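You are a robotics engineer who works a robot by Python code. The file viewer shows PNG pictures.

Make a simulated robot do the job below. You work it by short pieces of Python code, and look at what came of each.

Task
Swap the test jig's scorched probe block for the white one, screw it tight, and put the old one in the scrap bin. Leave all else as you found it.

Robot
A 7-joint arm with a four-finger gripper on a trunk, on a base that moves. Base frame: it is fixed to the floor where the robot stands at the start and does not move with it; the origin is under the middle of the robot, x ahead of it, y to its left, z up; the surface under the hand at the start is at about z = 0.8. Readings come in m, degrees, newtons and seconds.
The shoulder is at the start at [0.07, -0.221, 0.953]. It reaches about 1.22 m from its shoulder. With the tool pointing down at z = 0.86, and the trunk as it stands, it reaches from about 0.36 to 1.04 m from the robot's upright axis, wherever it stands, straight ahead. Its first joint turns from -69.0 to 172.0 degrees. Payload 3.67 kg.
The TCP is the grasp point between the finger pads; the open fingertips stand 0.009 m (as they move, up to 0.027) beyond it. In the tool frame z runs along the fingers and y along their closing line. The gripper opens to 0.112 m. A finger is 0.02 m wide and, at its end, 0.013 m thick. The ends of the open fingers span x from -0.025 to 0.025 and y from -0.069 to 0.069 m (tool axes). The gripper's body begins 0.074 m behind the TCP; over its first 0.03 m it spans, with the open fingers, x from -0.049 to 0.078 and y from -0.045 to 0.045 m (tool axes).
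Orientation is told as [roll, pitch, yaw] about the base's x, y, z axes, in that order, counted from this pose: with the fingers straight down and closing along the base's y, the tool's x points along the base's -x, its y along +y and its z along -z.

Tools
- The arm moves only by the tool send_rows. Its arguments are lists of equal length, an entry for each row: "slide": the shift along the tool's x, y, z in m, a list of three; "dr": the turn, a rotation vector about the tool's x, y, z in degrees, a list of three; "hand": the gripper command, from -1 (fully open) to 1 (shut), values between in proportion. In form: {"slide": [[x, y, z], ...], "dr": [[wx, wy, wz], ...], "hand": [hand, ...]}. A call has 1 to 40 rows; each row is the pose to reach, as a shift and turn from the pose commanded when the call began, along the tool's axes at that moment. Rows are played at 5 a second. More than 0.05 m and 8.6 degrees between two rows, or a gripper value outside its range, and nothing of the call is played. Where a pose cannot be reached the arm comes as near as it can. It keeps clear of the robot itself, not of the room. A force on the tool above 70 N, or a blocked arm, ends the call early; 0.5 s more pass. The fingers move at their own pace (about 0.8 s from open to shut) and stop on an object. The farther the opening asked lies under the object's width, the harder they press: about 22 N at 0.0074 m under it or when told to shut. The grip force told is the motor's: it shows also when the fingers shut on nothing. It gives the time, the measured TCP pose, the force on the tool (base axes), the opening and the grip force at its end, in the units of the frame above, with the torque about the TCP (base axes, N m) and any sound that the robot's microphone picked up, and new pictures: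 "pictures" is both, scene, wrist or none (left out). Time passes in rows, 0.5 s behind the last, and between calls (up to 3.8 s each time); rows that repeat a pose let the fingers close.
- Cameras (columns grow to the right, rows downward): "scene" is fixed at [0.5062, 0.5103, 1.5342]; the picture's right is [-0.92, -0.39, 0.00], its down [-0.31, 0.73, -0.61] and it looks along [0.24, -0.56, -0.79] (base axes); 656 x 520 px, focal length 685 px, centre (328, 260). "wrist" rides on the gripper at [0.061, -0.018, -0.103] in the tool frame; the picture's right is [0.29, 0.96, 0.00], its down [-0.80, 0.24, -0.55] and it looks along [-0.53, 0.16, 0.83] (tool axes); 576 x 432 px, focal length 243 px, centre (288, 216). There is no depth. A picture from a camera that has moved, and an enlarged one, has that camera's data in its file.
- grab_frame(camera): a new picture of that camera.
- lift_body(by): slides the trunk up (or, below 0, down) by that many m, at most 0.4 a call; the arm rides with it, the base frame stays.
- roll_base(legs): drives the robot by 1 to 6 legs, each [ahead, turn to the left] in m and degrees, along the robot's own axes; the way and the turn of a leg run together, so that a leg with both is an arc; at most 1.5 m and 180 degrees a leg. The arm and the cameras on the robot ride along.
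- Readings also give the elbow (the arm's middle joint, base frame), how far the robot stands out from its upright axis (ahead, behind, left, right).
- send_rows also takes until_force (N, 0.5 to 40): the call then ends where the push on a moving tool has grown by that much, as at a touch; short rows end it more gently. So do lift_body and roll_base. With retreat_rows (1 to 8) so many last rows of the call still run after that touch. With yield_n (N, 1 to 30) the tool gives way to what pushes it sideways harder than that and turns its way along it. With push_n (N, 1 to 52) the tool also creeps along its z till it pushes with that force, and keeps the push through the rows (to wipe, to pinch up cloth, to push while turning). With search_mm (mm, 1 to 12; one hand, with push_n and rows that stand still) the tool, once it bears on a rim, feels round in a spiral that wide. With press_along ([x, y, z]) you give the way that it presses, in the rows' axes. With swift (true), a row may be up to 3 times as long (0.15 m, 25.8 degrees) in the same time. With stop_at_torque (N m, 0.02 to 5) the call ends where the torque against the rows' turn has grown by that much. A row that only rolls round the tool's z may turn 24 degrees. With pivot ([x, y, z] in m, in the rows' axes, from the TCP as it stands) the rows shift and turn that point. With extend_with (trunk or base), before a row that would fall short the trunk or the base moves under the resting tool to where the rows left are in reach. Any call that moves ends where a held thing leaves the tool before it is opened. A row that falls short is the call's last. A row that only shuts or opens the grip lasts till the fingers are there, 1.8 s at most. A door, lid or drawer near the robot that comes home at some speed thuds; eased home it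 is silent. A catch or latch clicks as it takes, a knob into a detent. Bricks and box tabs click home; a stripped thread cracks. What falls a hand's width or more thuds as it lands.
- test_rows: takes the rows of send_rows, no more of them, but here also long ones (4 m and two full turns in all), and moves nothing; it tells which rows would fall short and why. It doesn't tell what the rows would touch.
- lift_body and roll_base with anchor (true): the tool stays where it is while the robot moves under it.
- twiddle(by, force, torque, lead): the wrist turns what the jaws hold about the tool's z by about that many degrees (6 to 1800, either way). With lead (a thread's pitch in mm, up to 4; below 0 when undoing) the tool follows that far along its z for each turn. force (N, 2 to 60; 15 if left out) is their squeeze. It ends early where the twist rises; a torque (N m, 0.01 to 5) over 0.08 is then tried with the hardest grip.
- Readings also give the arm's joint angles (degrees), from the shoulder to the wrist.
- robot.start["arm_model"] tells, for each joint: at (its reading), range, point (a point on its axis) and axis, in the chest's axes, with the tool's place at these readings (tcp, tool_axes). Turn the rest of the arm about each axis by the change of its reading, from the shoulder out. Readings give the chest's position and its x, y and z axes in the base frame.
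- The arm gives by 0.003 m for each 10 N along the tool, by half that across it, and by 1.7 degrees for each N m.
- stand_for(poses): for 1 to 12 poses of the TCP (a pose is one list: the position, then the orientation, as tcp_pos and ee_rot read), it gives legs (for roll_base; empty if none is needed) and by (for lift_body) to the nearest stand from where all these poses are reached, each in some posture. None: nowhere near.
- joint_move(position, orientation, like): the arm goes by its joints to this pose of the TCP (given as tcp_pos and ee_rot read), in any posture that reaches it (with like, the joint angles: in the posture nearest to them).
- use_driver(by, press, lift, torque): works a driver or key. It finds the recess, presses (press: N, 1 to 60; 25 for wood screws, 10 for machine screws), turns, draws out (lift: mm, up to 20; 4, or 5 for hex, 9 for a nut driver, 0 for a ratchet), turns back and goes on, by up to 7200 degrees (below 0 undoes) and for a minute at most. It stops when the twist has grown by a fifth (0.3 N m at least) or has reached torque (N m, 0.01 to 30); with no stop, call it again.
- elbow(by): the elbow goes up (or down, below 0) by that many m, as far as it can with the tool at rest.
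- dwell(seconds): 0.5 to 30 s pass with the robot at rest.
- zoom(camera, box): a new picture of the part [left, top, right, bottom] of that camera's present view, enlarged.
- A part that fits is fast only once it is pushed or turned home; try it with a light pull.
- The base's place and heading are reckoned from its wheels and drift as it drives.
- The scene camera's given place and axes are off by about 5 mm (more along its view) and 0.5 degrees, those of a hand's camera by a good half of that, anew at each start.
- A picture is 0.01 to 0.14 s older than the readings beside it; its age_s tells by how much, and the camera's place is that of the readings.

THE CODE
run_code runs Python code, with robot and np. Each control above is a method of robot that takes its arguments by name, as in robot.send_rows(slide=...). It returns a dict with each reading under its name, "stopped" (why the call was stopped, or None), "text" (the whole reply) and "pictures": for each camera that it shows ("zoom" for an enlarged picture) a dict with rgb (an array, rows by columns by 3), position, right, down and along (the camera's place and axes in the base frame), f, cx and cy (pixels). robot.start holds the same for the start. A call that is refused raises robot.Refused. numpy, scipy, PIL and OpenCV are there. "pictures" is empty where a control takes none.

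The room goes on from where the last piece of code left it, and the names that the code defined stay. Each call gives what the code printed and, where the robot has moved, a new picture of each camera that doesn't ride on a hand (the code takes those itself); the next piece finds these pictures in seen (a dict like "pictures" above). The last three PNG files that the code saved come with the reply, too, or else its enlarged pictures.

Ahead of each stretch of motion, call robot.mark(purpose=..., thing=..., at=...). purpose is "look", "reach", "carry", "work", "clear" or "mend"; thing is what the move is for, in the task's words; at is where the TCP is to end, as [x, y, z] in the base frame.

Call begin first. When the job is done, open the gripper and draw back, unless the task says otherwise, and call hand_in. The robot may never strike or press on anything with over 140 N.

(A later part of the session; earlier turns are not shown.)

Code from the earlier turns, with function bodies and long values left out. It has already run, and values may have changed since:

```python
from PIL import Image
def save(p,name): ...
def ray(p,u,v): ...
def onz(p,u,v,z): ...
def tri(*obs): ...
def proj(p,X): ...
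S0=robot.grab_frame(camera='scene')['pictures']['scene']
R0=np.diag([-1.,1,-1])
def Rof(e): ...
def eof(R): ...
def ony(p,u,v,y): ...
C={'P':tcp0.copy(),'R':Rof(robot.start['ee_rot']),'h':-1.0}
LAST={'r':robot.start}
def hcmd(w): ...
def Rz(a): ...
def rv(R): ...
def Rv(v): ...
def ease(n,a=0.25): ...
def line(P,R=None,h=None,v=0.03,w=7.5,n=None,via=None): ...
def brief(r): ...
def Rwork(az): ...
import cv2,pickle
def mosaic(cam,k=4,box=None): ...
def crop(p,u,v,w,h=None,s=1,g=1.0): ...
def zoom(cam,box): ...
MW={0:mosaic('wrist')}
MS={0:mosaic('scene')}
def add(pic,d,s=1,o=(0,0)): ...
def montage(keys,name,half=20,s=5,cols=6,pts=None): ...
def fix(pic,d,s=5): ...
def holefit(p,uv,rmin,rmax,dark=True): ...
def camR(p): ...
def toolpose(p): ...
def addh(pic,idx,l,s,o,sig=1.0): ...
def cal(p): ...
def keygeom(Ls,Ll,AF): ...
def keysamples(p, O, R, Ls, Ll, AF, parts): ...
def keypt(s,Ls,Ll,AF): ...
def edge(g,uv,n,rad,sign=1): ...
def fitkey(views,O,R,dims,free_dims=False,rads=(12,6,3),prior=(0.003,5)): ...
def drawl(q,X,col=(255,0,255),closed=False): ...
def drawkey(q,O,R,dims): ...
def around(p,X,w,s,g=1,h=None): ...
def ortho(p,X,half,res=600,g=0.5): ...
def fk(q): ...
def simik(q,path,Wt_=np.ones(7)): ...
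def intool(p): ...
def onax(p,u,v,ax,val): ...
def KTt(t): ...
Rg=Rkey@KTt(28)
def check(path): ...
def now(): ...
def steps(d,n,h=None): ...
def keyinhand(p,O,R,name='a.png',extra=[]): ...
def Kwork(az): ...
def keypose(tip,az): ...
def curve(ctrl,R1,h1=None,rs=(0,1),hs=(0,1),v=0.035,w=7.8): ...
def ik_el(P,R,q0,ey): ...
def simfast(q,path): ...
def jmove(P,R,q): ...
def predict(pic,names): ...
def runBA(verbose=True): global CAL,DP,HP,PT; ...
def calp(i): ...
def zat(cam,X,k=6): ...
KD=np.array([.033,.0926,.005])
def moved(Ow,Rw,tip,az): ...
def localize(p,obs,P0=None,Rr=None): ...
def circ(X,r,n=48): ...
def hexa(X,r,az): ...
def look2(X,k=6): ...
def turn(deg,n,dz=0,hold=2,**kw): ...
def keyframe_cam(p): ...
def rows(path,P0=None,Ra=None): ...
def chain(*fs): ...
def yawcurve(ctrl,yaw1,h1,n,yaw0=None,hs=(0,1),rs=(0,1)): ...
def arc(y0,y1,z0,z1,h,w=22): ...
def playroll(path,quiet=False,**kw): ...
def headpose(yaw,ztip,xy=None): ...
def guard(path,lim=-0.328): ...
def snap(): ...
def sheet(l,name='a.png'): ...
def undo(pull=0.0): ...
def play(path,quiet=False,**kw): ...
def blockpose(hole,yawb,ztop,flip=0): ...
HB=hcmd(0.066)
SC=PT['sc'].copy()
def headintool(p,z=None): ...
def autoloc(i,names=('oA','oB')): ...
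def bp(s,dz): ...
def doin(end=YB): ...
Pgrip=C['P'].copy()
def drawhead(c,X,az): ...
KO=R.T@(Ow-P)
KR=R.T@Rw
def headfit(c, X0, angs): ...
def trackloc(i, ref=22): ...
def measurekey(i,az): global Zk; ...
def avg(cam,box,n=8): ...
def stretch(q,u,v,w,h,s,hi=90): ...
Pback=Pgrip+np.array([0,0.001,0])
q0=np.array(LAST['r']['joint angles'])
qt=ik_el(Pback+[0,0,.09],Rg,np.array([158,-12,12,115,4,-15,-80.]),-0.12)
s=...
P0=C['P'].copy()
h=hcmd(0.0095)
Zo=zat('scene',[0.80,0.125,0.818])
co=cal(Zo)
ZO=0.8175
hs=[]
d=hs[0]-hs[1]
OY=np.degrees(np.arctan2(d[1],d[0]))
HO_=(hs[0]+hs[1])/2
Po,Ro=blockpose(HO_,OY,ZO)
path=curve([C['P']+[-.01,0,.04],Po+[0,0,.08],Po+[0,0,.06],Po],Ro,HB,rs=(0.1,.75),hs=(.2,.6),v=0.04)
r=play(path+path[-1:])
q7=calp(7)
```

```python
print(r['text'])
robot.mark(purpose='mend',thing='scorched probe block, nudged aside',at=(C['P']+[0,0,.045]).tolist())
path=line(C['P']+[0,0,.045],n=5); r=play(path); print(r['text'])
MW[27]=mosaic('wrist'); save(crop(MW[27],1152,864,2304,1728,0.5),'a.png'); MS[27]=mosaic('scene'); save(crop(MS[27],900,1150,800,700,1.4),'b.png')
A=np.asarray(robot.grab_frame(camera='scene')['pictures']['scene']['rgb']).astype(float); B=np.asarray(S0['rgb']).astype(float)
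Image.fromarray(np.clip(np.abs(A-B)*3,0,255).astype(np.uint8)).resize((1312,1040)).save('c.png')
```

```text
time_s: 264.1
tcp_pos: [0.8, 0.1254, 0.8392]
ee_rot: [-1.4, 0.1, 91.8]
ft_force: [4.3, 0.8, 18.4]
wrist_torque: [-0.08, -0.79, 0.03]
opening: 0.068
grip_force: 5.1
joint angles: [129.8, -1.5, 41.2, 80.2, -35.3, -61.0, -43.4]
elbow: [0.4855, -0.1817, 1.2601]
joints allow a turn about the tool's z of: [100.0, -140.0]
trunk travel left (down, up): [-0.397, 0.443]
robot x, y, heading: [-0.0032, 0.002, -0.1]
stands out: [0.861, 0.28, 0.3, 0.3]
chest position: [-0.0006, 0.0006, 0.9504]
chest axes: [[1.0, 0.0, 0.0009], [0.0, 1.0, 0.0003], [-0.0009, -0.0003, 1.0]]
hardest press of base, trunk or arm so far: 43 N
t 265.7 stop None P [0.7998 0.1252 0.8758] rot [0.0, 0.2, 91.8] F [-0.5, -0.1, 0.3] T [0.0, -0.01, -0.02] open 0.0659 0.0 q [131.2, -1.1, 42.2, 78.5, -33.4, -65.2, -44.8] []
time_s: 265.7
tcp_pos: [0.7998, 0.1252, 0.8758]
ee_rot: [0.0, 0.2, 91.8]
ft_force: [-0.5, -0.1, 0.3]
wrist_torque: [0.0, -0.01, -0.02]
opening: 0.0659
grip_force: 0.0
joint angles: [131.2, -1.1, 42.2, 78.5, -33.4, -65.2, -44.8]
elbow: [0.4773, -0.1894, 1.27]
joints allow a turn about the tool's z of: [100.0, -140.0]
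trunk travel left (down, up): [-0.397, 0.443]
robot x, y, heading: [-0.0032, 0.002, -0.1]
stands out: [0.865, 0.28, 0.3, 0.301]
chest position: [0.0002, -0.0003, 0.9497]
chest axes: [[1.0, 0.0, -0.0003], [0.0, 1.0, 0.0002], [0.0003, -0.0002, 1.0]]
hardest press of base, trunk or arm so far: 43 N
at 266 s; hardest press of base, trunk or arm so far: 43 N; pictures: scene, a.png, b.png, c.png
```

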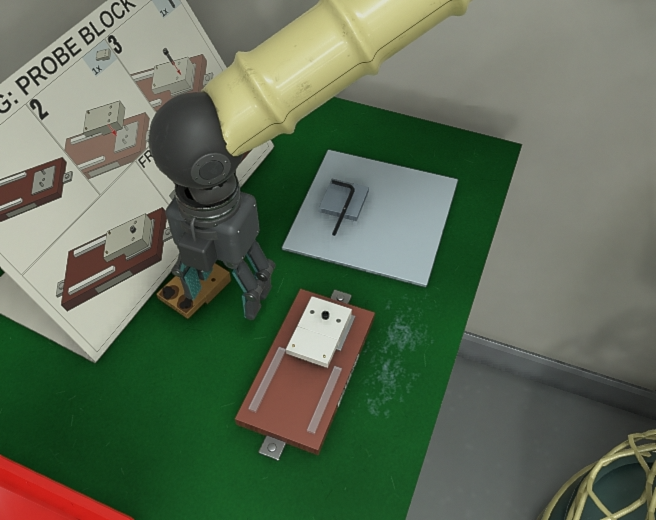

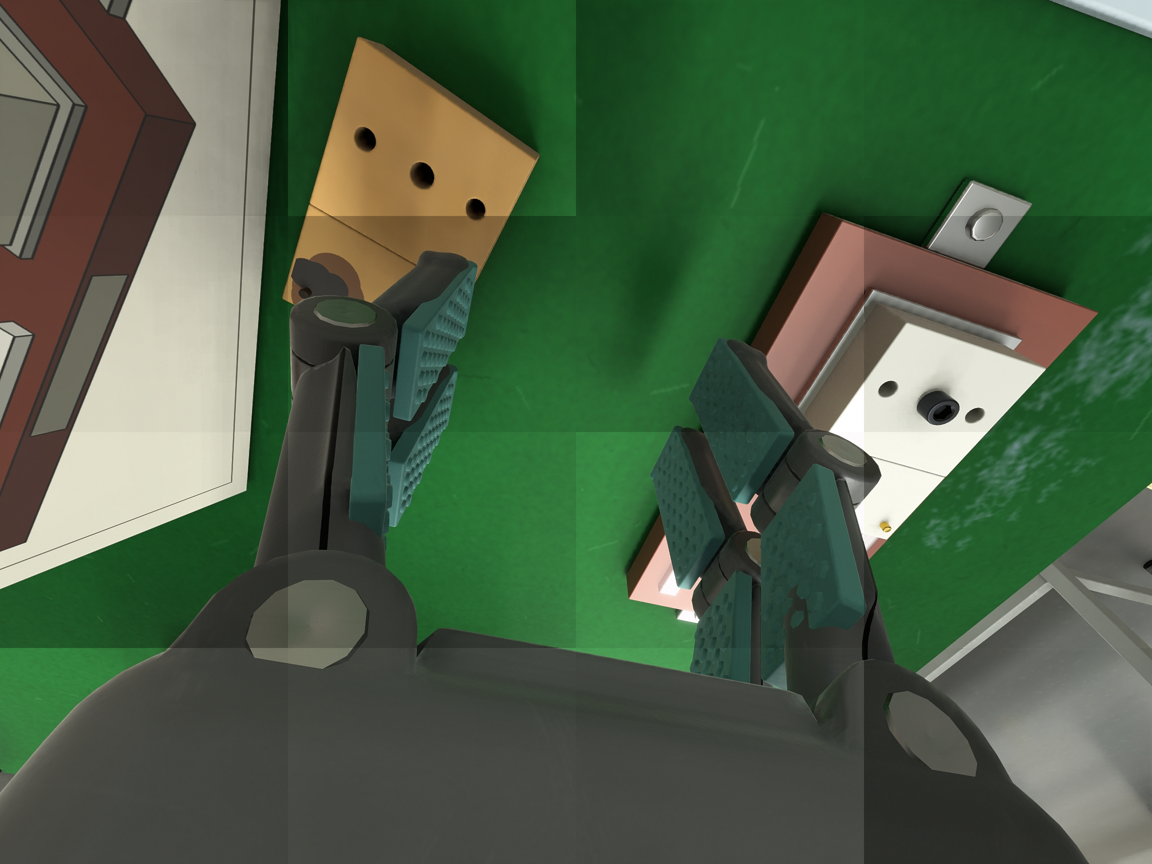

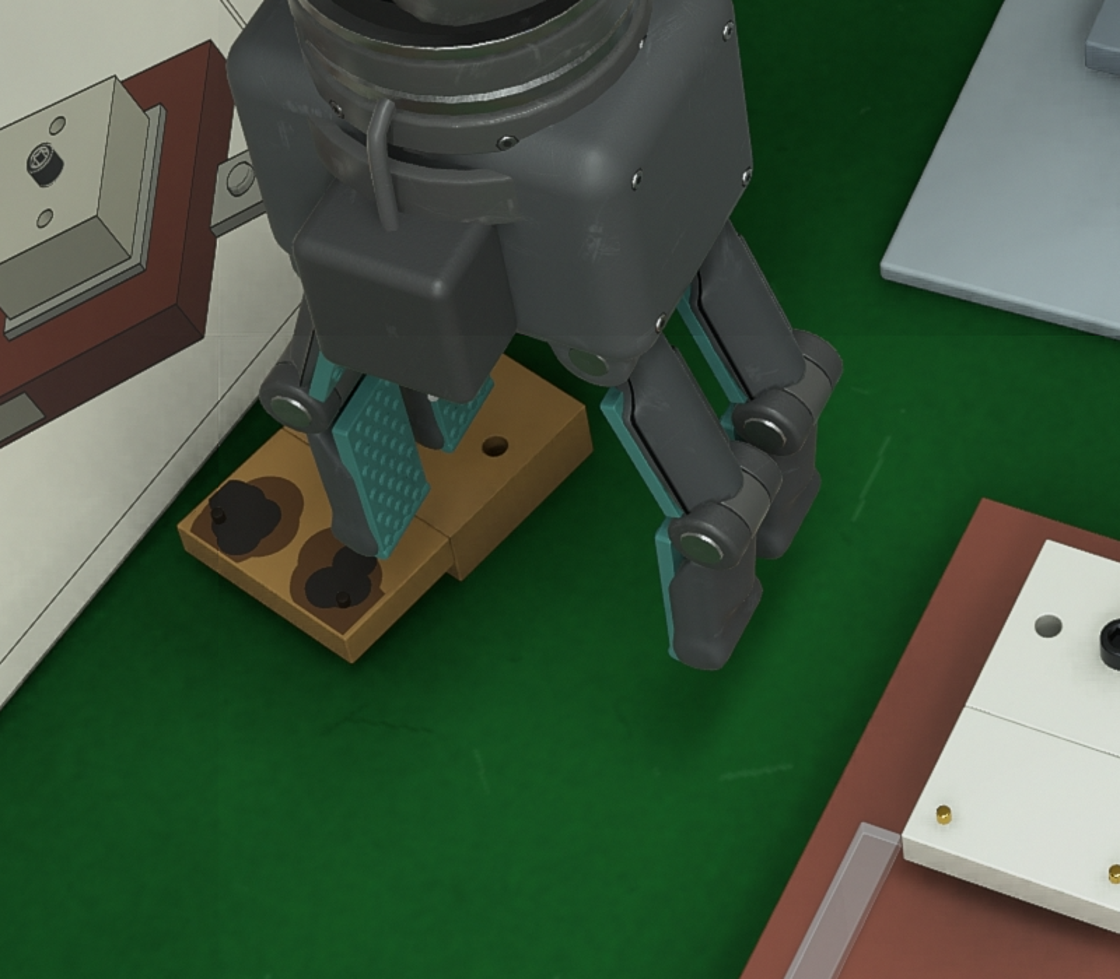

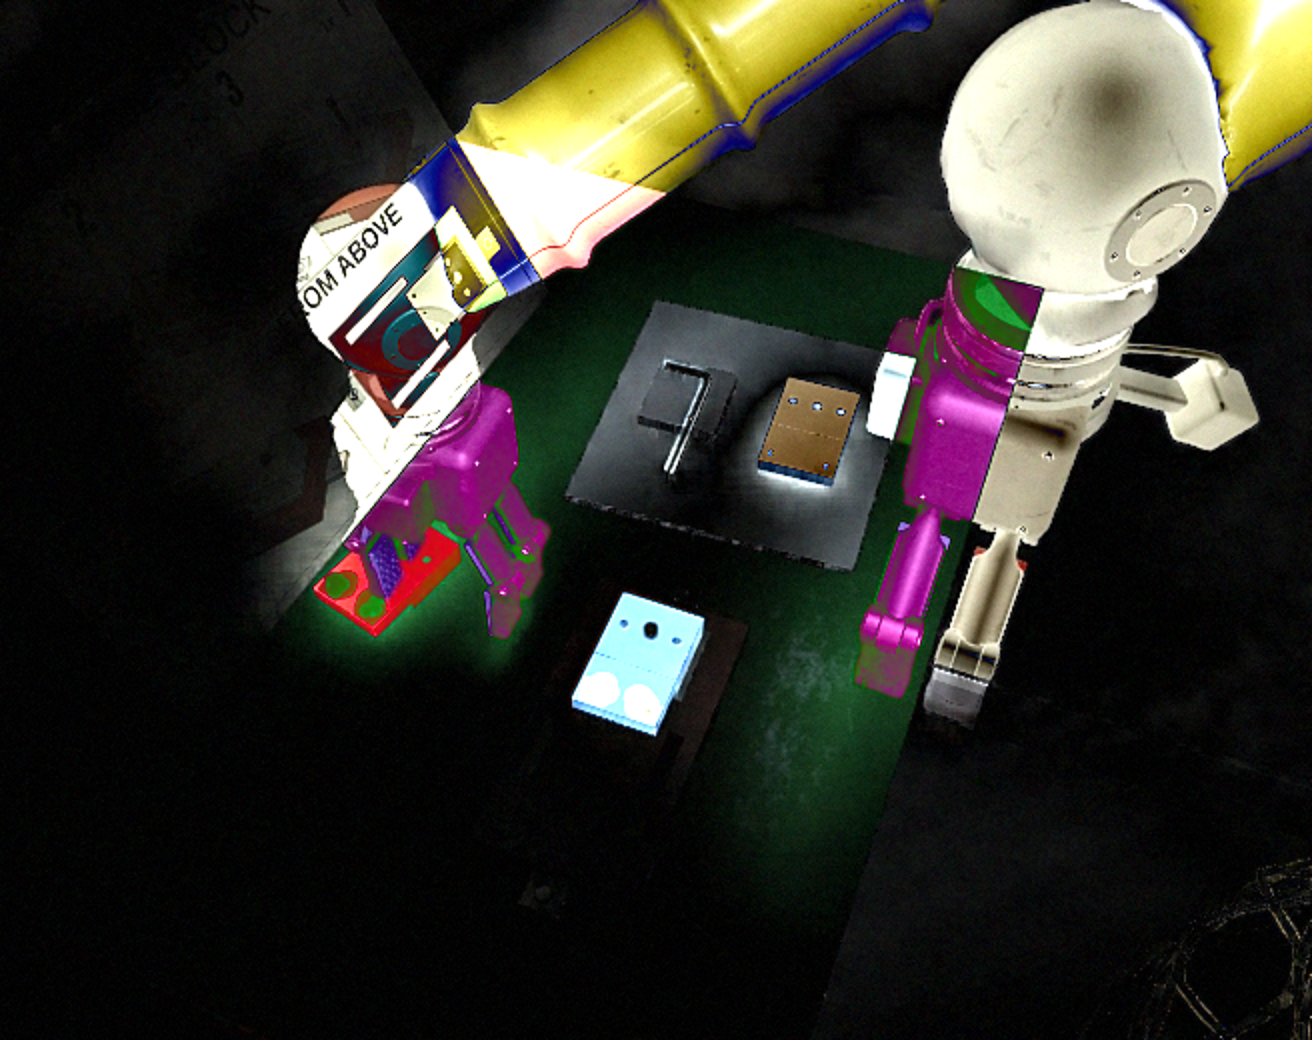

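```python
q=cal(MW[27]); cs=cal(crop(MS[27],900,1150,800,700,1.4))
A=holefit(MW[27],(730,278),12,34)[0]; B=holefit(MW[27],(951,418),12,34)[0]
print(tri((q,*B),(cs,495,446)))
a,b=onz(q,*A,0.8175),onz(q,*B,0.8175); d=a-b; OY=np.degrees(np.arctan2(d[1],d[0])); HO_=(a+b)/2; print(a,b,HO_,OY,np.linalg.norm(d),onz(cs,495,446,.8175),onz(cs,585,406,.8175),onz(cs,345,639,.8175))
print('sheet pts',tri((q,390,248),(cs,204,337)),tri((q,492,981),(cal(MS[27]),95*4,360*4)))
print('sheet pts',tri((cal(MW[1]),2*130,2*218),(cal(MS[0]),224.5*4,153*4)))
b7=crop(calp(7),1330,560,420,420,2.5); b0=crop(calp(0),1560,1260,440,330,2.5); b8=crop(cal(MW[8]),864,432,1728,864,0.75)
print('bin foot',[onz(b0,*u,.80) for u in[(97,484),(190,362),(299,214),(897,99)]],[onz(b7,*u,.80) for u in[(256,293),(165,565),(322,175),(497,188)]])
for z in(.86,.87,.88,.89):
    print(z,'rim near',onz(cal(MS[0]),0,457*4,z),onz(b0,200,640,z),onz(b7,430,690,z),'inner',onz(b7,608,328,z),onz(b7,782,315,z),onz(b7,520,875,z))
b26=crop(cal(MW[26]),450,400,900,800,1); print(onz(b26,600,104,.8),onz(b26,607,125,.8))
```

```text
(array([0.8408, 0.0964, 0.819 ]), [0.0003, 0.0003])
[0.8741 0.0888 0.8175] [0.8407 0.0966 0.8175] [0.8574 0.0927 0.8175] -13.193278003679522 0.03427888301138451 [0.8417 0.0956 0.8175] [0.8282 0.0774 0.8175] [0.8465 0.1548 0.8175]
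sheet pts (array([0.9154, 0.0988, 0.8242]), [0.0003, 0.0003]) (array([0.9176, 0.2498, 0.8073]), [0.0011, 0.0011])
sheet pts (array([ 0.9292, -0.1015,  0.847 ]), [0.0097, 0.0097])
bin foot [array([0.9289, 0.4066, 0.8   ]), array([0.8788, 0.407 , 0.8   ]), array([0.8241, 0.4067, 0.8   ]), array([0.7532, 0.5078, 0.8   ])] [array([0.7716, 0.4141, 0.8   ]), array([0.8228, 0.4145, 0.8   ]), array([0.7509, 0.4252, 0.8   ]), array([0.751 , 0.5157, 0.8   ])]
0.86 rim near [0.912  0.3994 0.86  ] [0.8909 0.4009 0.86  ] [0.8197 0.4078 0.86  ] inner [0.7551 0.4244 0.86  ] [0.755  0.5436 0.86  ] [0.8864 0.5345 0.86  ]
0.87 rim near [0.9059 0.4011 0.87  ] [0.8755 0.3911 0.87  ] [0.81   0.3743 0.87  ] inner [0.7505 0.3896 0.87  ] [0.7504 0.4993 0.87  ] [0.8714 0.4909 0.87  ]
0.88 rim near [0.8998 0.4028 0.88  ] [0.8602 0.3813 0.88  ] [0.8002 0.3408 0.88  ] inner [0.7459 0.3548 0.88  ] [0.7458 0.4549 0.88  ] [0.8563 0.4473 0.88  ]
0.89 rim near [0.8937 0.4044 0.89  ] [0.8448 0.3715 0.89  ] [0.7905 0.3073 0.89  ] inner [0.7414 0.3199 0.89  ] [0.7412 0.4106 0.89  ] [0.8412 0.4036 0.89  ]
[0.9327 0.4099 0.8   ] [0.9515 0.4232 0.8   ]
at 266 s; hardest press of base, trunk or arm so far: 43 N; pictures: none, as the robot has not moved
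```

```python
print([onz(q,2*u,2*v,0.806) for u,v in[(281,0),(264,240),(246,490)]])
HO_=HO_+np.array([0.0005,-0.0004,0]); Ro=Rz(90+OY)@R0; Po=np.r_[HO_[:2],0.8185+0.015]+Rz(OY)@[0,-0.003,0]
print('finger corner',Po+Ro@[-.025,-.0295-.013,.024],'knuckle',Po+Ro@[-.027,-.0295-.024,-.024])
C['P']=0.5*(toolpose(MW[27])[0]+np.array(r['tcp_pos']))
robot.mark(purpose='reach',thing='scorched probe block',at=Po.tolist())
path=curve([Po+[0,0,.045],Po+[0,0,.018]],Ro,hcmd(0.059),v=0.02); s=check(path); assert s[:,1].min()>-11
r=play(path+path[-1:])
MW[28]=mosaic('wrist',box=[100,0,432,324]); q=cal(MW[28]); P,R=q['TP']; hh=[]
for s_ in(1,-1):
    X=HO_+Rz(OY)@[s_*.017,0,0]; hh.append(holefit(MW[28],proj(q,X),8,36)[0])
zs=np.arange(.812,.826,.0001); z=zs[np.argmin([abs(np.linalg.norm(onz(q,*hh[0],z)-onz(q,*hh[1],z))-.0341) for z in zs])]
a,b=onz(q,*hh[0],z),onz(q,*hh[1],z); print(z,'block in tool',R.T@((a+b)/2-P),R.T@(a-b))
save(crop(MW[28],664,648,1328,1296,0.7),'a.png')
```

```text
[array([0.9023, 0.0654, 0.806 ]), array([0.9075, 0.1313, 0.806 ]), array([0.917 , 0.2503, 0.806 ])]
finger corner [0.9043 0.104  0.8095] knuckle [0.9155 0.1035 0.8575]
pred q [127.  -2.  38.  71. -31. -66. -37.] qmin [127.  -2.  38.  71. -33. -67. -45.] qmax [131.  -1.  42.  78. -31. -65. -37.] elbow y min -0.191 rows 8
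t 267.8 stop None P [0.8567 0.0905 0.8515] rot [0.1, 0.2, 77.1] F [0.7, 0.2, 0.6] T [-0.01, -0.01, 0.0] open 0.0597 0.0 q [127.2, -1.5, 38.0, 71.0, -31.7, -66.2, -36.9] []
0.8185999999999993 block in tool [-0.0024  0.0009  0.034 ] [ 0.0001 -0.0341  0.0001]
at 268 s; hardest press of base, trunk or arm so far: 43 N; pictures: scene, a.png
```

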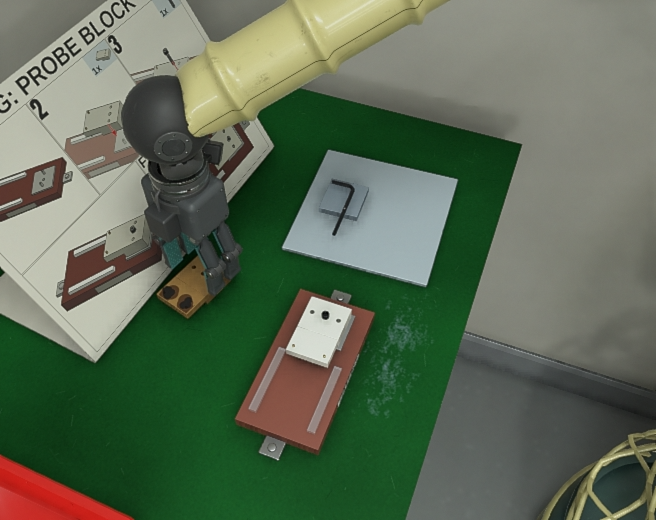

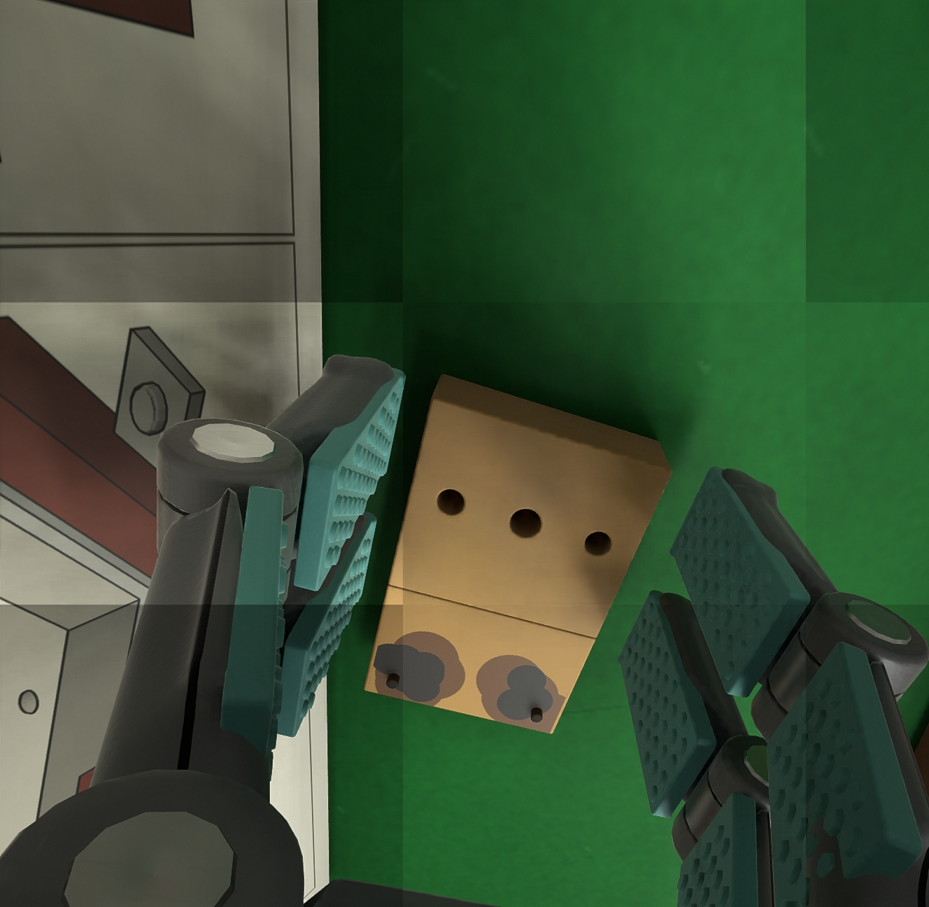

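```python
P0=C['P'].copy()
r=play([(P0+Ro@[0,.0014*min(1,(i+1)/2),z],Ro,C['h']) for i,z in enumerate((.003,.007,.011,.014,.0165,.018))],until_force=3)
assert not r['stopped']
robot.mark(purpose='carry',thing='scorched probe block to the scrap bin',at=[0.83,0.45,0.84])
r=play([(C['P'],Ro,hcmd(0.043))]*2); assert 0.05<r['opening']<0.054
path=curve([C['P']+[0,0,.07],[0.82,0.16,0.96]],Rz(88)@R0,rs=(.3,1),v=0.03); s=check(path); assert s[:,1].min()>-11
r=play(path)
for x in(.84,.82,.81):
  for tilt in(0,6,12):
    Rt=Rv(np.array([0.66,-0.75,0])*tilt)@Rz(90)@R0; Pt=np.array([x,0.452,0.84])
    path=chain(lambda:line(Pt+[0,0,.09],Rt,v=.045),lambda:line(Pt,Rt)); s=simfast(r['joint angles'],path)
    print(x,tilt,Rt[:,2],s[:,1].min().round(),s[:,3].min().round(),robot.test_rows(**rows(path))['text'][:150])
print(robot.stand_for(poses=[[.84,.452,.84,0,0,90],[.84,.452,.93,0,0,90]])['text'])
save(robot.grab_frame(camera='wrist')['pictures']['wrist'],'a.png')
```

```text
t 269.2 stop None P [0.8579 0.0905 0.8335] rot [0.1, 0.2, 77.1] F [-1.0, -0.2, 0.2] T [0.0, -0.04, 0.0] open 0.0597 0.0 q [126.4, -1.7, 37.4, 71.6, -32.0, -64.7, -36.7] []
t 270.0 stop None P [0.8577 0.091  0.8334] rot [0.1, 0.3, 77.1] F [-0.7, 0.8, 0.9] T [-0.03, -0.03, -0.03] open 0.0523 19.9 q [126.4, -1.7, 37.4, 71.6, -31.9, -64.7, -36.7] ['mean force: [-0.08, 0.07, 0.46]']
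pred q [132.  -4.  44.  67. -30. -75. -44.] qmin [127.  -4.  37.  67. -32. -75. -44.] qmax [132.  -2.  44.  72. -30. -65. -36.] elbow y min -0.186 rows 8
t 272.1 stop None P [0.8198 0.1606 0.9595] rot [-0.2, 0.0, 88.2] F [0.1, -0.7, -1.0] T [0.01, 0.0, 0.0] open 0.0523 20.1 q [132.2, -4.4, 44.6, 67.4, -30.1, -74.6, -43.7] []
0.84 0 [ 0.  0. -1.] -1467.0 -689.0 would fall short: row 6, 7, 8, 9, 10, 11, 12, 13 (row 6: joint 2 at its end (1 is at the shoulder); short by 0.011 m and 0.0 degrees; no clear posture
0.84 6 [ 0.0784  0.069  -0.9945] -50.0 -38.0 would fall short: row 7, 8, 9, 10, 11, 12, 13 (row 7: the arm would meet the robot's body; short by 0.032 m and 1.0 degrees; no clear posture reaches 
0.84 12 [ 0.1559  0.1372 -0.9782] -33.0 21.0 would fall short: row 7, 8, 9, 10, 11, 12, 13 (row 7: the arm would meet the robot's body; short by 0.008 m and 0.0 degrees; no clear posture reaches 
0.82 0 [ 0.  0. -1.] -48.0 -26.0 would fall short: row 7, 8, 9, 10, 11, 12, 13 (row 7: the arm would meet the robot's body; short by 0.043 m and 0.0 degrees; no clear posture reaches 
0.82 6 [ 0.0784  0.069  -0.9945] -44.0 -9.0 would fall short: row 7, 8, 9, 10, 11, 12, 13 (row 7: the arm would meet the robot's body; short by 0.021 m and 0.0 degrees; no clear posture reaches 
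0.82 12 [ 0.1559  0.1372 -0.9782] -31.0 32.0 would fall short: row 8, 9, 10, 11, 12, 13 (row 8: the arm would meet the robot's body; short by 0.02 m and 1.0 degrees; no clear posture reaches the 
0.81 0 [ 0.  0. -1.] -52.0 -81.0 would fall short: row 7, 8, 9, 10, 11, 12, 13 (row 7: the arm would meet the robot's body; short by 0.043 m and 0.0 degrees; no clear posture reaches 
0.81 6 [ 0.0784  0.069  -0.9945] -35.0 20.0 would fall short: row 7, 8, 9, 10, 11, 12, 13 (row 7: the arm would meet the robot's body; short by 0.011 m and 0.0 degrees; no clear posture reaches 
0.81 12 [ 0.1559  0.1372 -0.9782] -30.0 36.0 would fall short: row 8, 9, 10, 11 (row 8: the arm would meet the robot's body; short by 0.01 m and 0.0 degrees; the last pose is in reach with the tr
legs: [[0.0, 33.7], [0.2704, 0.0], [0.0, -33.7]]
by: 0.0
at 272 s; hardest press of base, trunk or arm so far: 43 N; pictures: scene, a.png
```

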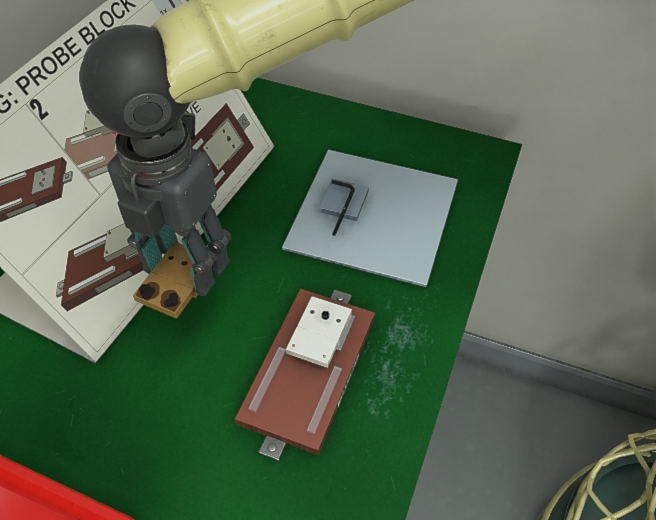

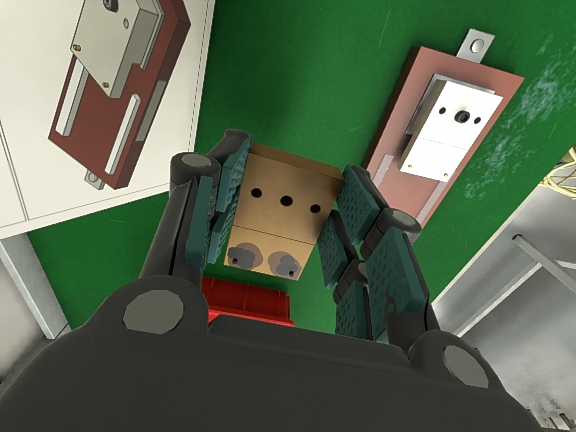

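```python
r=robot.roll_base(legs=[[0.10,19.5]]); LAST['r']=r; print(r['text'])
MW[29]=mosaic('wrist'); P,R=toolpose(MW[29]); C.update(P=0.5*(P+np.array(r['tcp_pos'])),R=Rof([0,0,r['ee_rot'][2]]))
q=crop(cal(MW[29]),1152,864,2304,1728,0.5); drawl(q,np.array([[.755,.415,.86],[.945,.415,.86],[.945,.53,.86],[.755,.53,.86]]),(0,255,255),True); save(q,'a.png')
```

```text
time_s: 273.9
tcp_pos: [0.8097, 0.4475, 0.9595]
ee_rot: [-0.1, 0.0, 108.1]
ft_force: [-0.3, 0.0, -1.0]
wrist_torque: [-0.03, -0.04, 0.0]
opening: 0.0523
grip_force: 20.1
joint angles: [132.2, -4.4, 44.5, 67.5, -30.1, -74.6, -43.7]
elbow: [0.5891, 0.0297, 1.2804]
trunk travel left (down, up): [-0.398, 0.442]
robot x, y, heading: [0.094, 0.0189, 19.9]
stands out: [0.882, 0.28, 0.3, 0.3]
chest position: [0.0943, 0.0163, 0.9508]
chest axes: [[0.9399, 0.3414, -0.0001], [-0.3414, 0.9399, 0.0002], [0.0001, -0.0002, 1.0]]
hardest press of base, trunk or arm so far: 43 N
at 274 s; hardest press of base, trunk or arm so far: 43 N; pictures: scene, a.png
```

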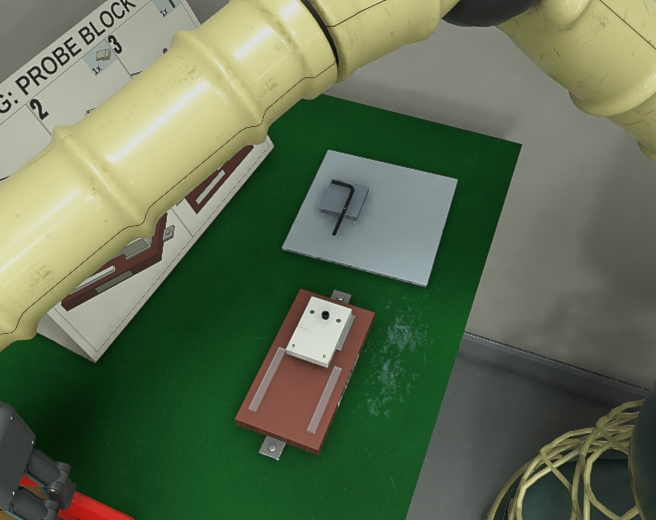

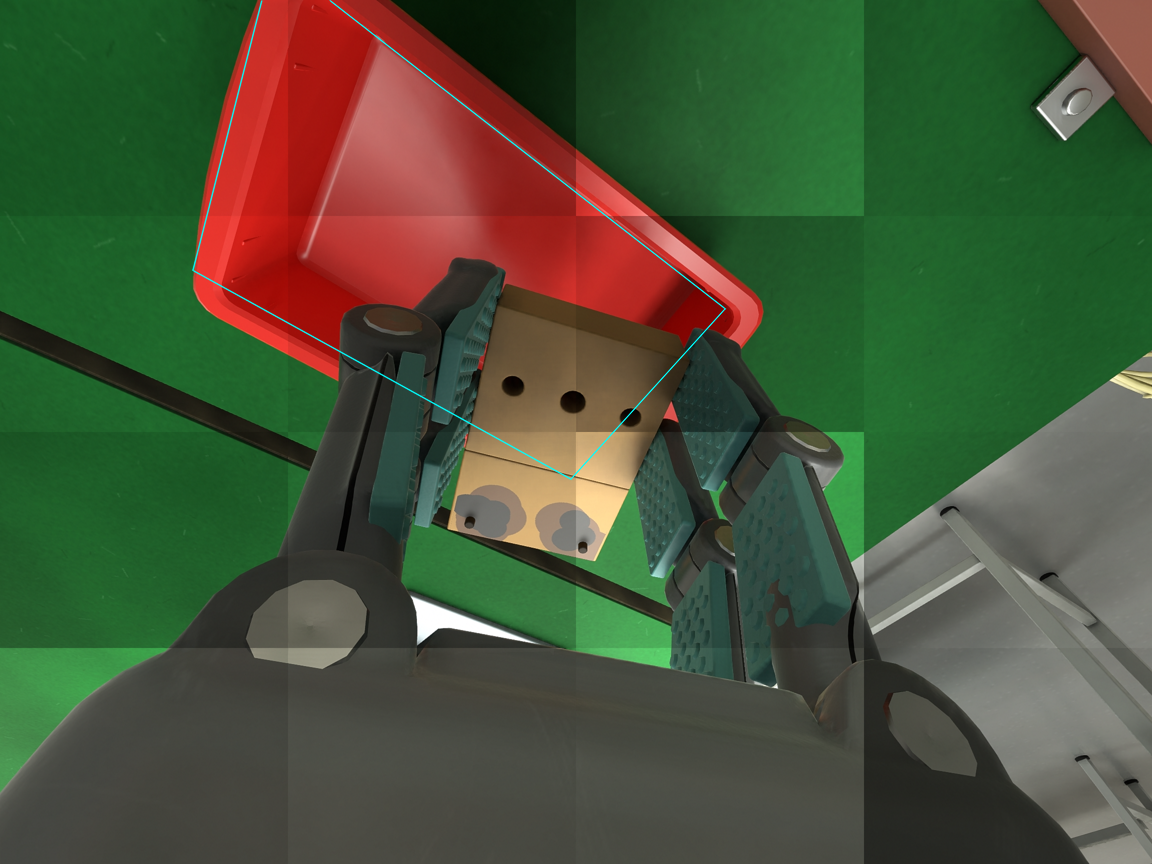

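```python
print('rim',[onz(q,*u,.861) for u in[(222,293),(736,314),(322,0),(340,357)]],'floor',[onz(q,*u,.804) for u in[(378,38),(300,260),(640,322)]],'bolt',onz(q,1079,101,PT['b2'][2])-PT['b2'])
def rect(p):
    yy,zz=np.meshgrid(np.linspace(.56,.38,900),np.linspace(.87,.795,375)); uv=proj(p,np.c_[(0.757-(zz.ravel()-.8)*.1),yy.ravel(),zz.ravel()]).reshape(375,900,2)-.5
    return cv2.remap(np.asarray(p['rgb']),uv[...,0].astype(np.float32),uv[...,1].astype(np.float32),cv2.INTER_CUBIC)
Image.fromarray(np.vstack([rect(calp(7)),rect(cal(MW[8])),rect(calp(0))])).save('a.png')
Pt=np.array([0.835,0.452,0.843]); Rt=Rz(90)@R0
path=curve([Pt+[0,0,.11],Pt+[0,0,.06],Pt],Rt,rs=(0,.55),v=.025); s=simik(r['joint angles'],path); print(s[:,:7].round()); print(np.array([p for p,R,h in path])); print(robot.test_rows(**rows(path))['text'])
```

```text
rim [array([0.9324, 0.5322, 0.861 ]), array([0.7501, 0.4139, 0.861 ]), array([0.929 , 0.4162, 0.861 ]), array([0.8813, 0.5319, 0.861 ])] floor [array([0.9295, 0.4215, 0.804 ]), array([0.9278, 0.5302, 0.804 ]), array([0.7626, 0.4541, 0.804 ])] bolt [-0.0034  0.004   0.    ]
[[  50.  -85.   22. -132.  -50. -163.  -96.]
 [ 106.  -40.   32.    0.  -20. -102.  -58.]
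 [ 105.  -42.   26.   -3.  -15. -104.  -52.]
 [1731.  224. 1578.   14. 1312. -625. 1566.]
 [1443. -102. 1397. -676. 1285. -594. 1415.]
 [1363. -173. 1311. -650. 1166. -629. 1244.]
 [1361. -147. 1339. -704. 1190. -626. 1219.]
 [1600. -752. 1482. -210. 1356. -358. 1480.]]
[[0.8126 0.4477 0.959 ]
 [0.8214 0.4494 0.9518]
 [0.8278 0.4506 0.9389]
 [0.8318 0.4514 0.9213]
 [0.834  0.4518 0.8999]
 [0.8348 0.452  0.8754]
 [0.835  0.452  0.8505]
 [0.835  0.452  0.843 ]]
every row is in reach
at 274 s; hardest press of base, trunk or arm so far: 43 N; pictures: scene, a.png
```

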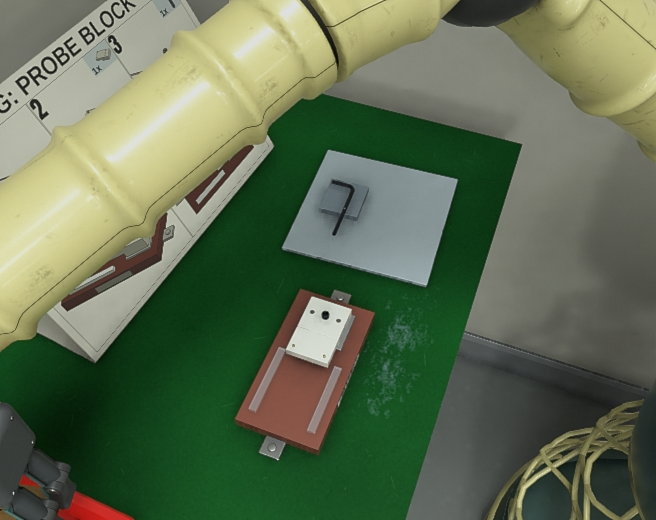

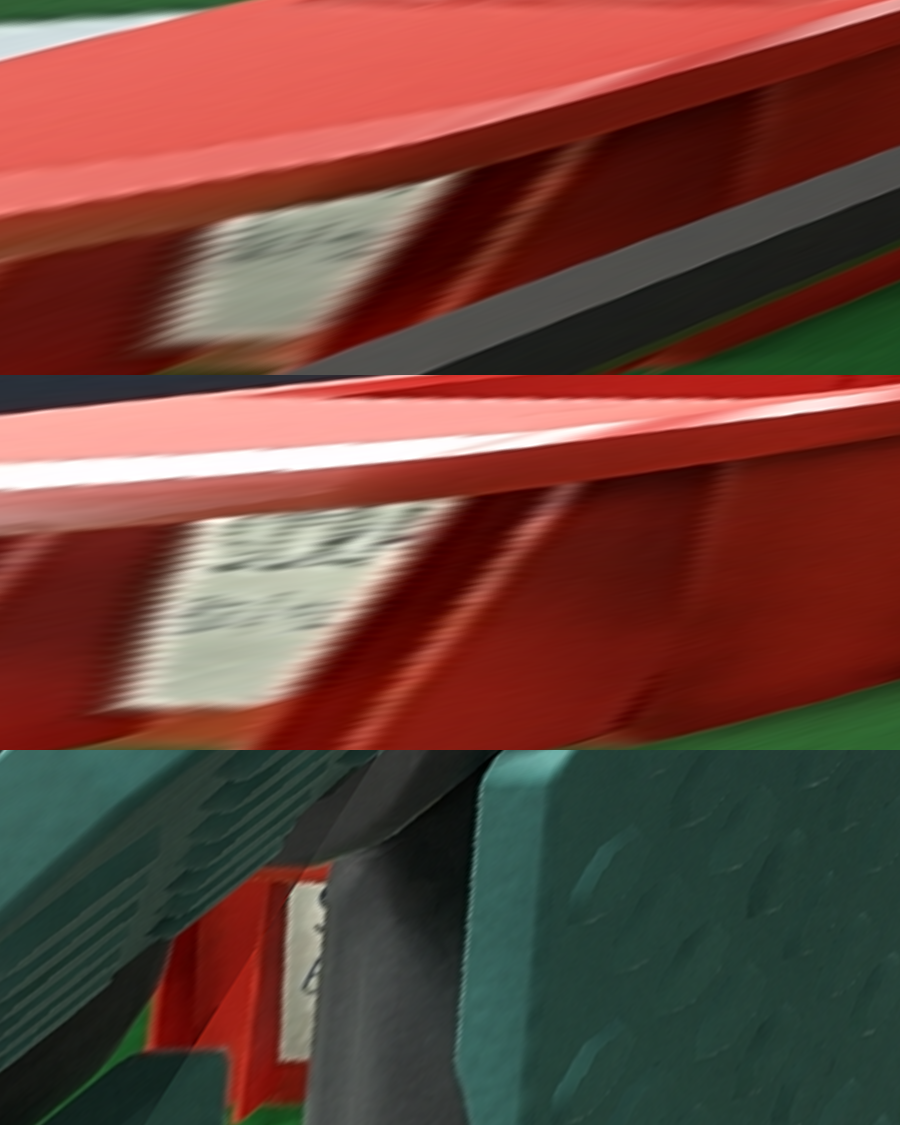

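```python
bx,by,bh=r['robot x, y, heading']
def tob(path): return [(Rz(-bh)@(p-[bx+.0032,by-.002,0]),Rz(-bh)@R,h) for p,R,h in path]
Pt=np.array([0.832,0.454,0.848])
path=curve([Pt+[0,0,.11],Pt+[0,0,.06],Pt],Rt,rs=(0,.55),v=.022); s=simik(r['joint angles'],tob(path)); print(s[:,:7].round()); assert s[:,1].min()>-12.5
r=play(path); assert not r['stopped'] and np.linalg.norm(r['ft_force'])<3
r=play(steps([0,0,-.016],9),until_force=3)
save(zoom('wrist',[72,0,504,324]),'a.png')
```

```text
[[132.  -5.  44.  68. -30. -74. -42.]
 [132.  -5.  43.  67. -29. -74. -39.]
 [132.  -6.  42.  66. -28. -74. -35.]
 [131.  -6.  41.  66. -27. -73. -32.]
 [131.  -7.  40.  66. -27. -72. -29.]
 [130.  -7.  40.  66. -27. -71. -28.]
 [129.  -7.  39.  67. -28. -69. -28.]
 [128.  -7.  39.  68. -28. -67. -28.]
 [127.  -7.  38.  68. -28. -66. -28.]
 [127.  -7.  38.  69. -28. -66. -27.]]
t 276.4 stop None P [0.8338 0.4543 0.8476] rot [-0.2, 0.1, 90.1] F [-0.1, 0.7, -1.0] T [-0.02, 0.01, 0.0] open 0.0523 19.4 q [126.8, -7.5, 38.1, 67.9, -28.5, -66.1, -27.7] []
t 278.5 stop stopped in row 8: the force on the tool changed by as much as was asked; the commanded pose now lies on the row's line, as far along as the tool got P [0.8339 0.4539 0.8373] rot [-0.2, 0.1, 90.1] F [-0.2, -0.2, -0.3] T [0.01, 0.01, 0.01] open 0.0523 19.6 q [126.4, -7.6, 37.8, 68.3, -28.5, -65.3, -27.6] []
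at 278 s; hardest press of base, trunk or arm so far: 43 N; pictures: scene, a.png
```

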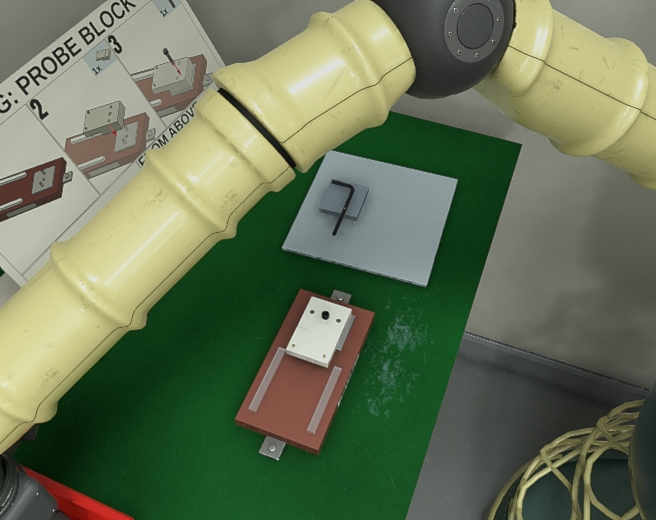

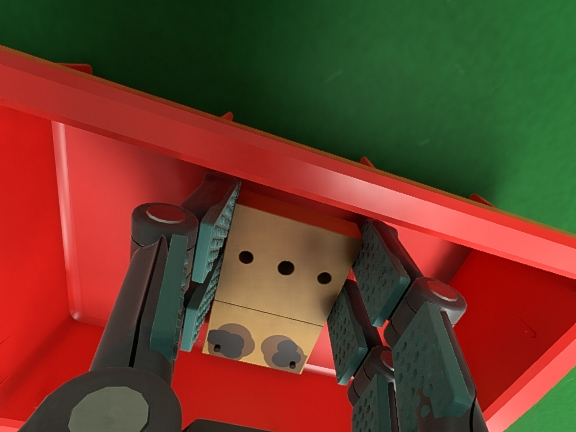

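```python
Pe=np.array([0.68,0.40,1.02])
robot.mark(purpose='clear',thing='scorched probe block',at=Pe.tolist())
r=play([(C['P'],C['R'],hcmd(.068))])
path=curve([C['P']+[0,0,.12],C['P']+[0,0,.19],Pe],C['R'],-1.0,hs=(.4,.9),v=0.035); s=simik(r['joint angles'],tob(path)); print(s[:,1].round()); print(np.array([p for p,R,h in path])); assert s[:,1].min()>-12.5
r=play(path); print(r['text'])
MW[30]=mosaic('wrist'); save(crop(MW[30],1152,864,2304,1728,0.55),'a.png')
Zf=zoom('scene',[260,140,480,380]); save(crop(Zf,328,260,656,520,1.6),'b.png')
Zs=zat('scene',SC+[0,.02,0],6); save(crop(Zs,328,260,656,520,1.5),'c.png')
```

```text
t 279.0 stop None P [0.8342 0.4539 0.8371] rot [-0.2, 0.1, 90.1] F [-0.5, 0.2, 0.4] T [0.01, 0.02, -0.02] open 0.0676 0.1 q [126.4, -7.6, 37.8, 68.2, -28.5, -65.3, -27.6] ['mean force: [0.12, -0.22, -0.34]']
[-8. -7. -7. -7. -7. -6. -6. -6. -5. -4. -3. -2. -2. -2.]
[[0.832  0.454  0.8407]
 [0.832  0.454  0.858 ]
 [0.8316 0.4538 0.8857]
 [0.8301 0.4533 0.9126]
 [0.8269 0.4522 0.9367]
 [0.8214 0.4503 0.9581]
 [0.813  0.4472 0.9765]
 [0.8008 0.4429 0.9918]
 [0.7844 0.4371 1.004 ]
 [0.7631 0.4295 1.013 ]
 [0.7362 0.42   1.0185]
 [0.7051 0.4089 1.0205]
 [0.6842 0.4015 1.0202]
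 [0.68   0.4    1.02  ]]
t 282.3 stop None P [0.6837 0.4008 1.0203] rot [-0.2, 0.0, 90.2] F [0.6, 0.1, 0.5] T [-0.02, 0.03, -0.03] open 0.1115 0.1 q [147.7, -1.8, 45.2, 86.5, -22.8, -69.8, -21.0] []
time_s: 282.3
tcp_pos: [0.6837, 0.4008, 1.0203]
ee_rot: [-0.2, 0.0, 90.2]
ft_force: [0.6, 0.1, 0.5]
wrist_torque: [-0.02, 0.03, -0.03]
opening: 0.1115
grip_force: 0.1
joint angles: [147.7, -1.8, 45.2, 86.5, -22.8, -69.8, -21.0]
elbow: [0.5012, -0.0254, 1.3762]
joints allow a turn about the tool's z of: [80.0, -180.0]
trunk travel left (down, up): [-0.398, 0.442]
robot x, y, heading: [0.0937, 0.0188, 19.9]
stands out: [0.764, 0.28, 0.3, 0.3]
chest position: [0.0943, 0.0162, 0.9508]
chest axes: [[0.9399, 0.3414, -0.0003], [-0.3414, 0.9399, 0.0004], [0.0004, -0.0003, 1.0]]
hardest press of base, trunk or arm so far: 43 N
at 282 s; hardest press of base, trunk or arm so far: 43 N; pictures: scene, a.png, b.png, c.png
```

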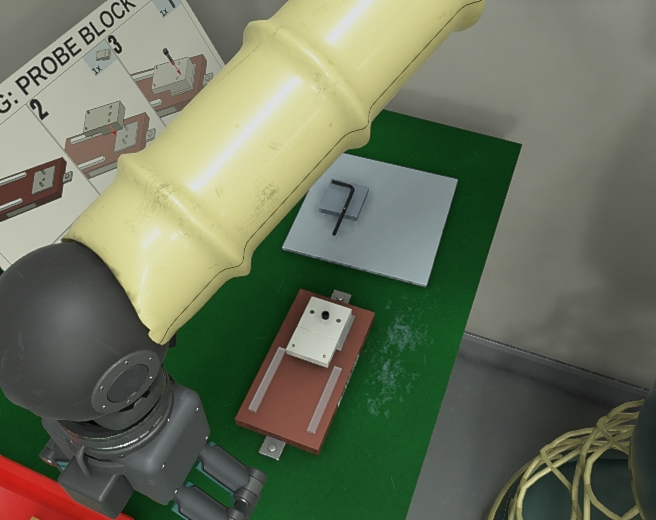

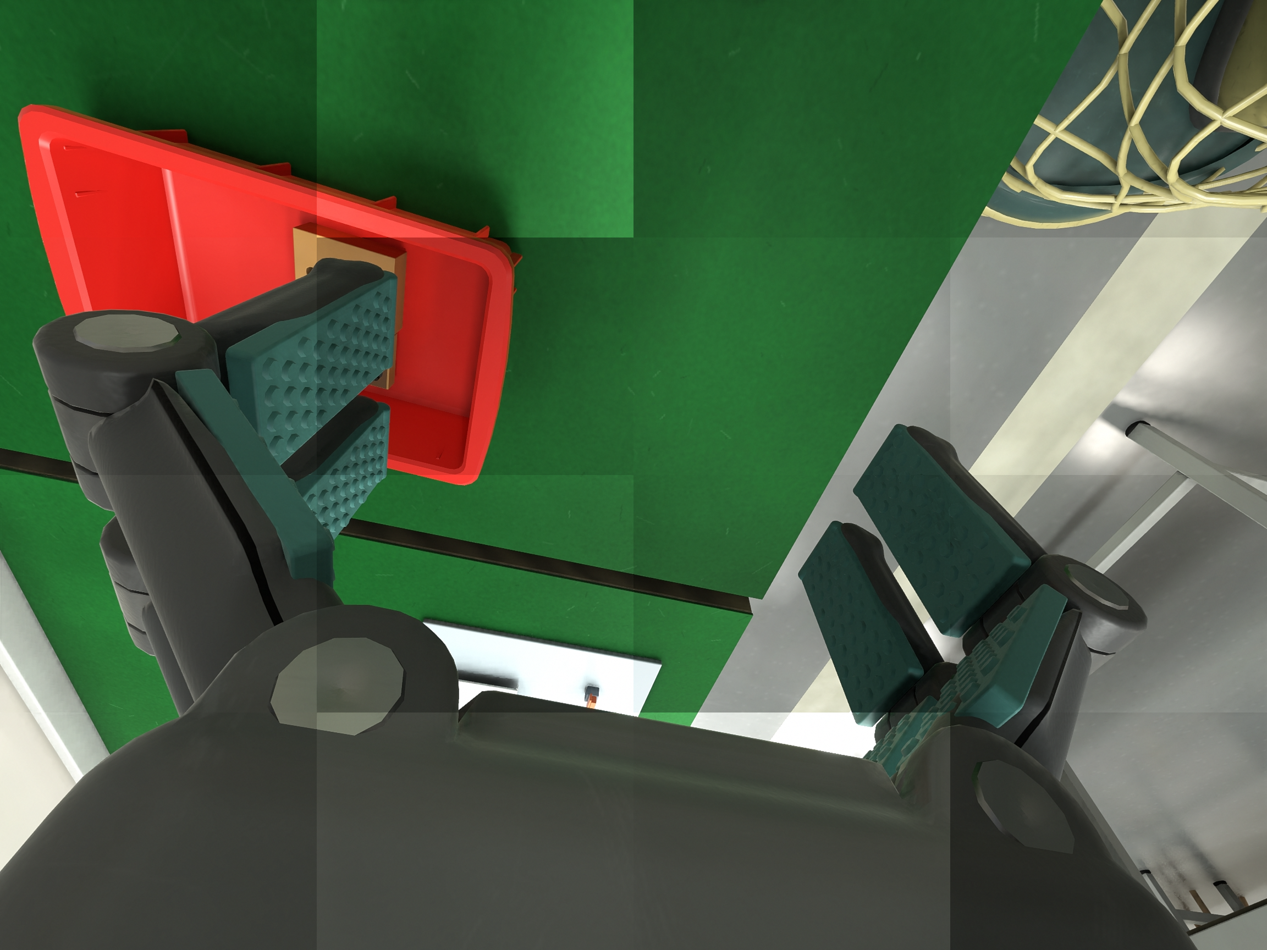

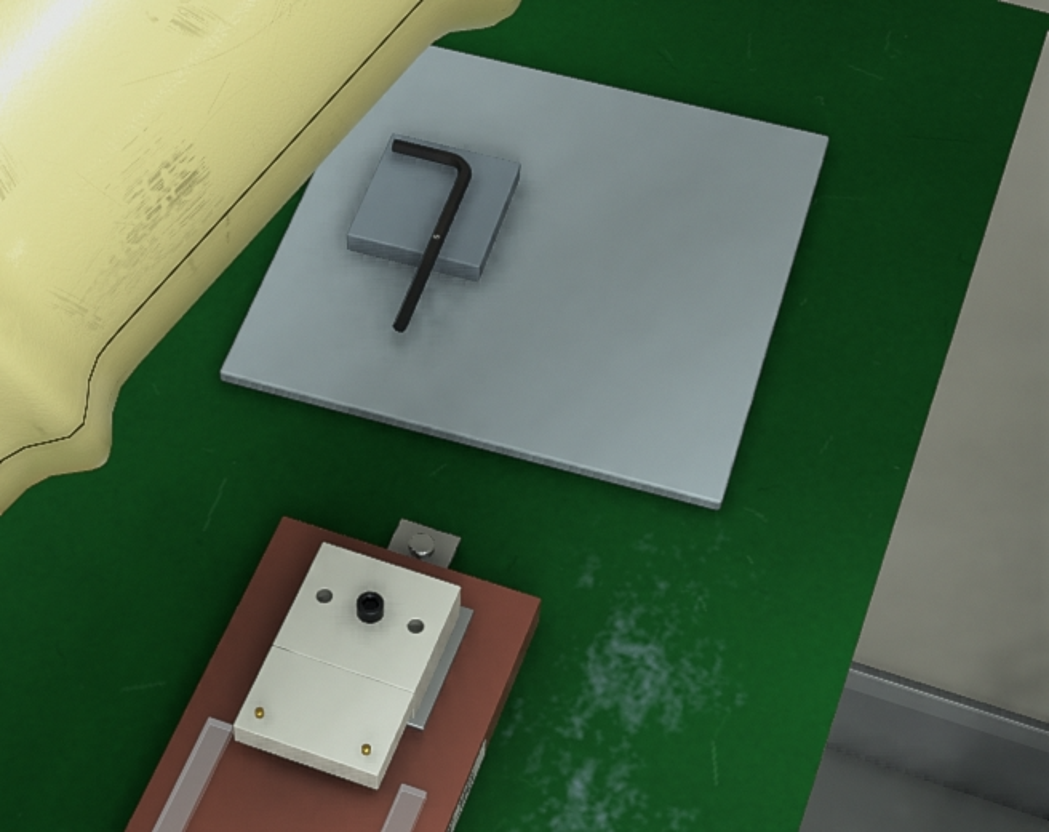

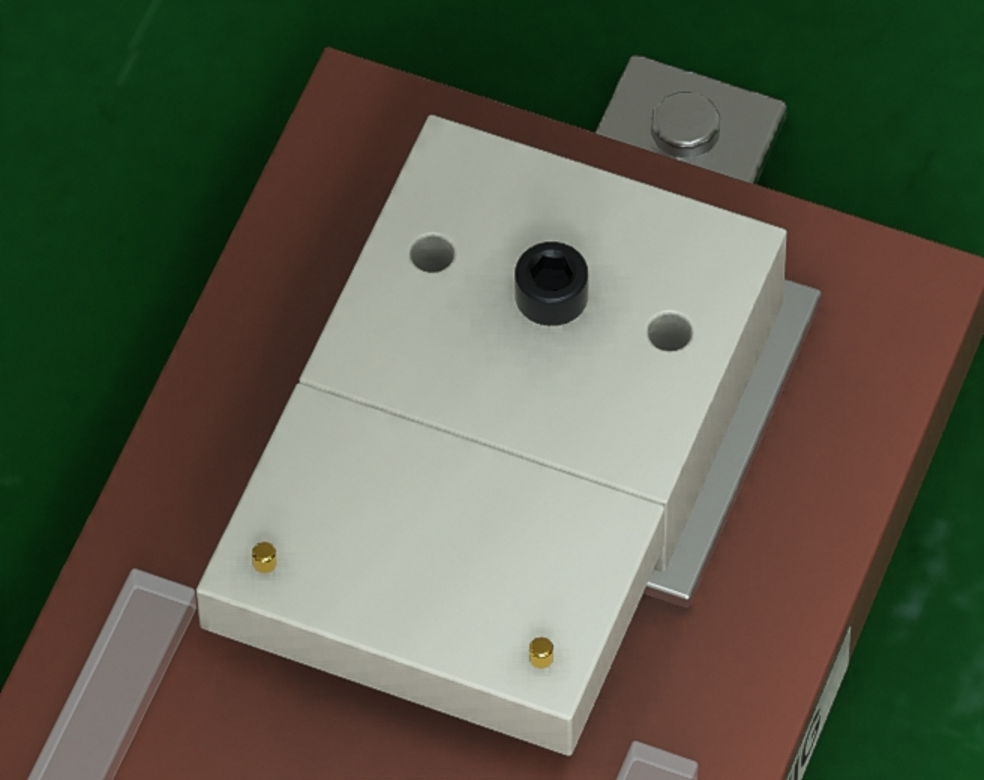

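Request:
hand_in()

```text
Handed in.
```

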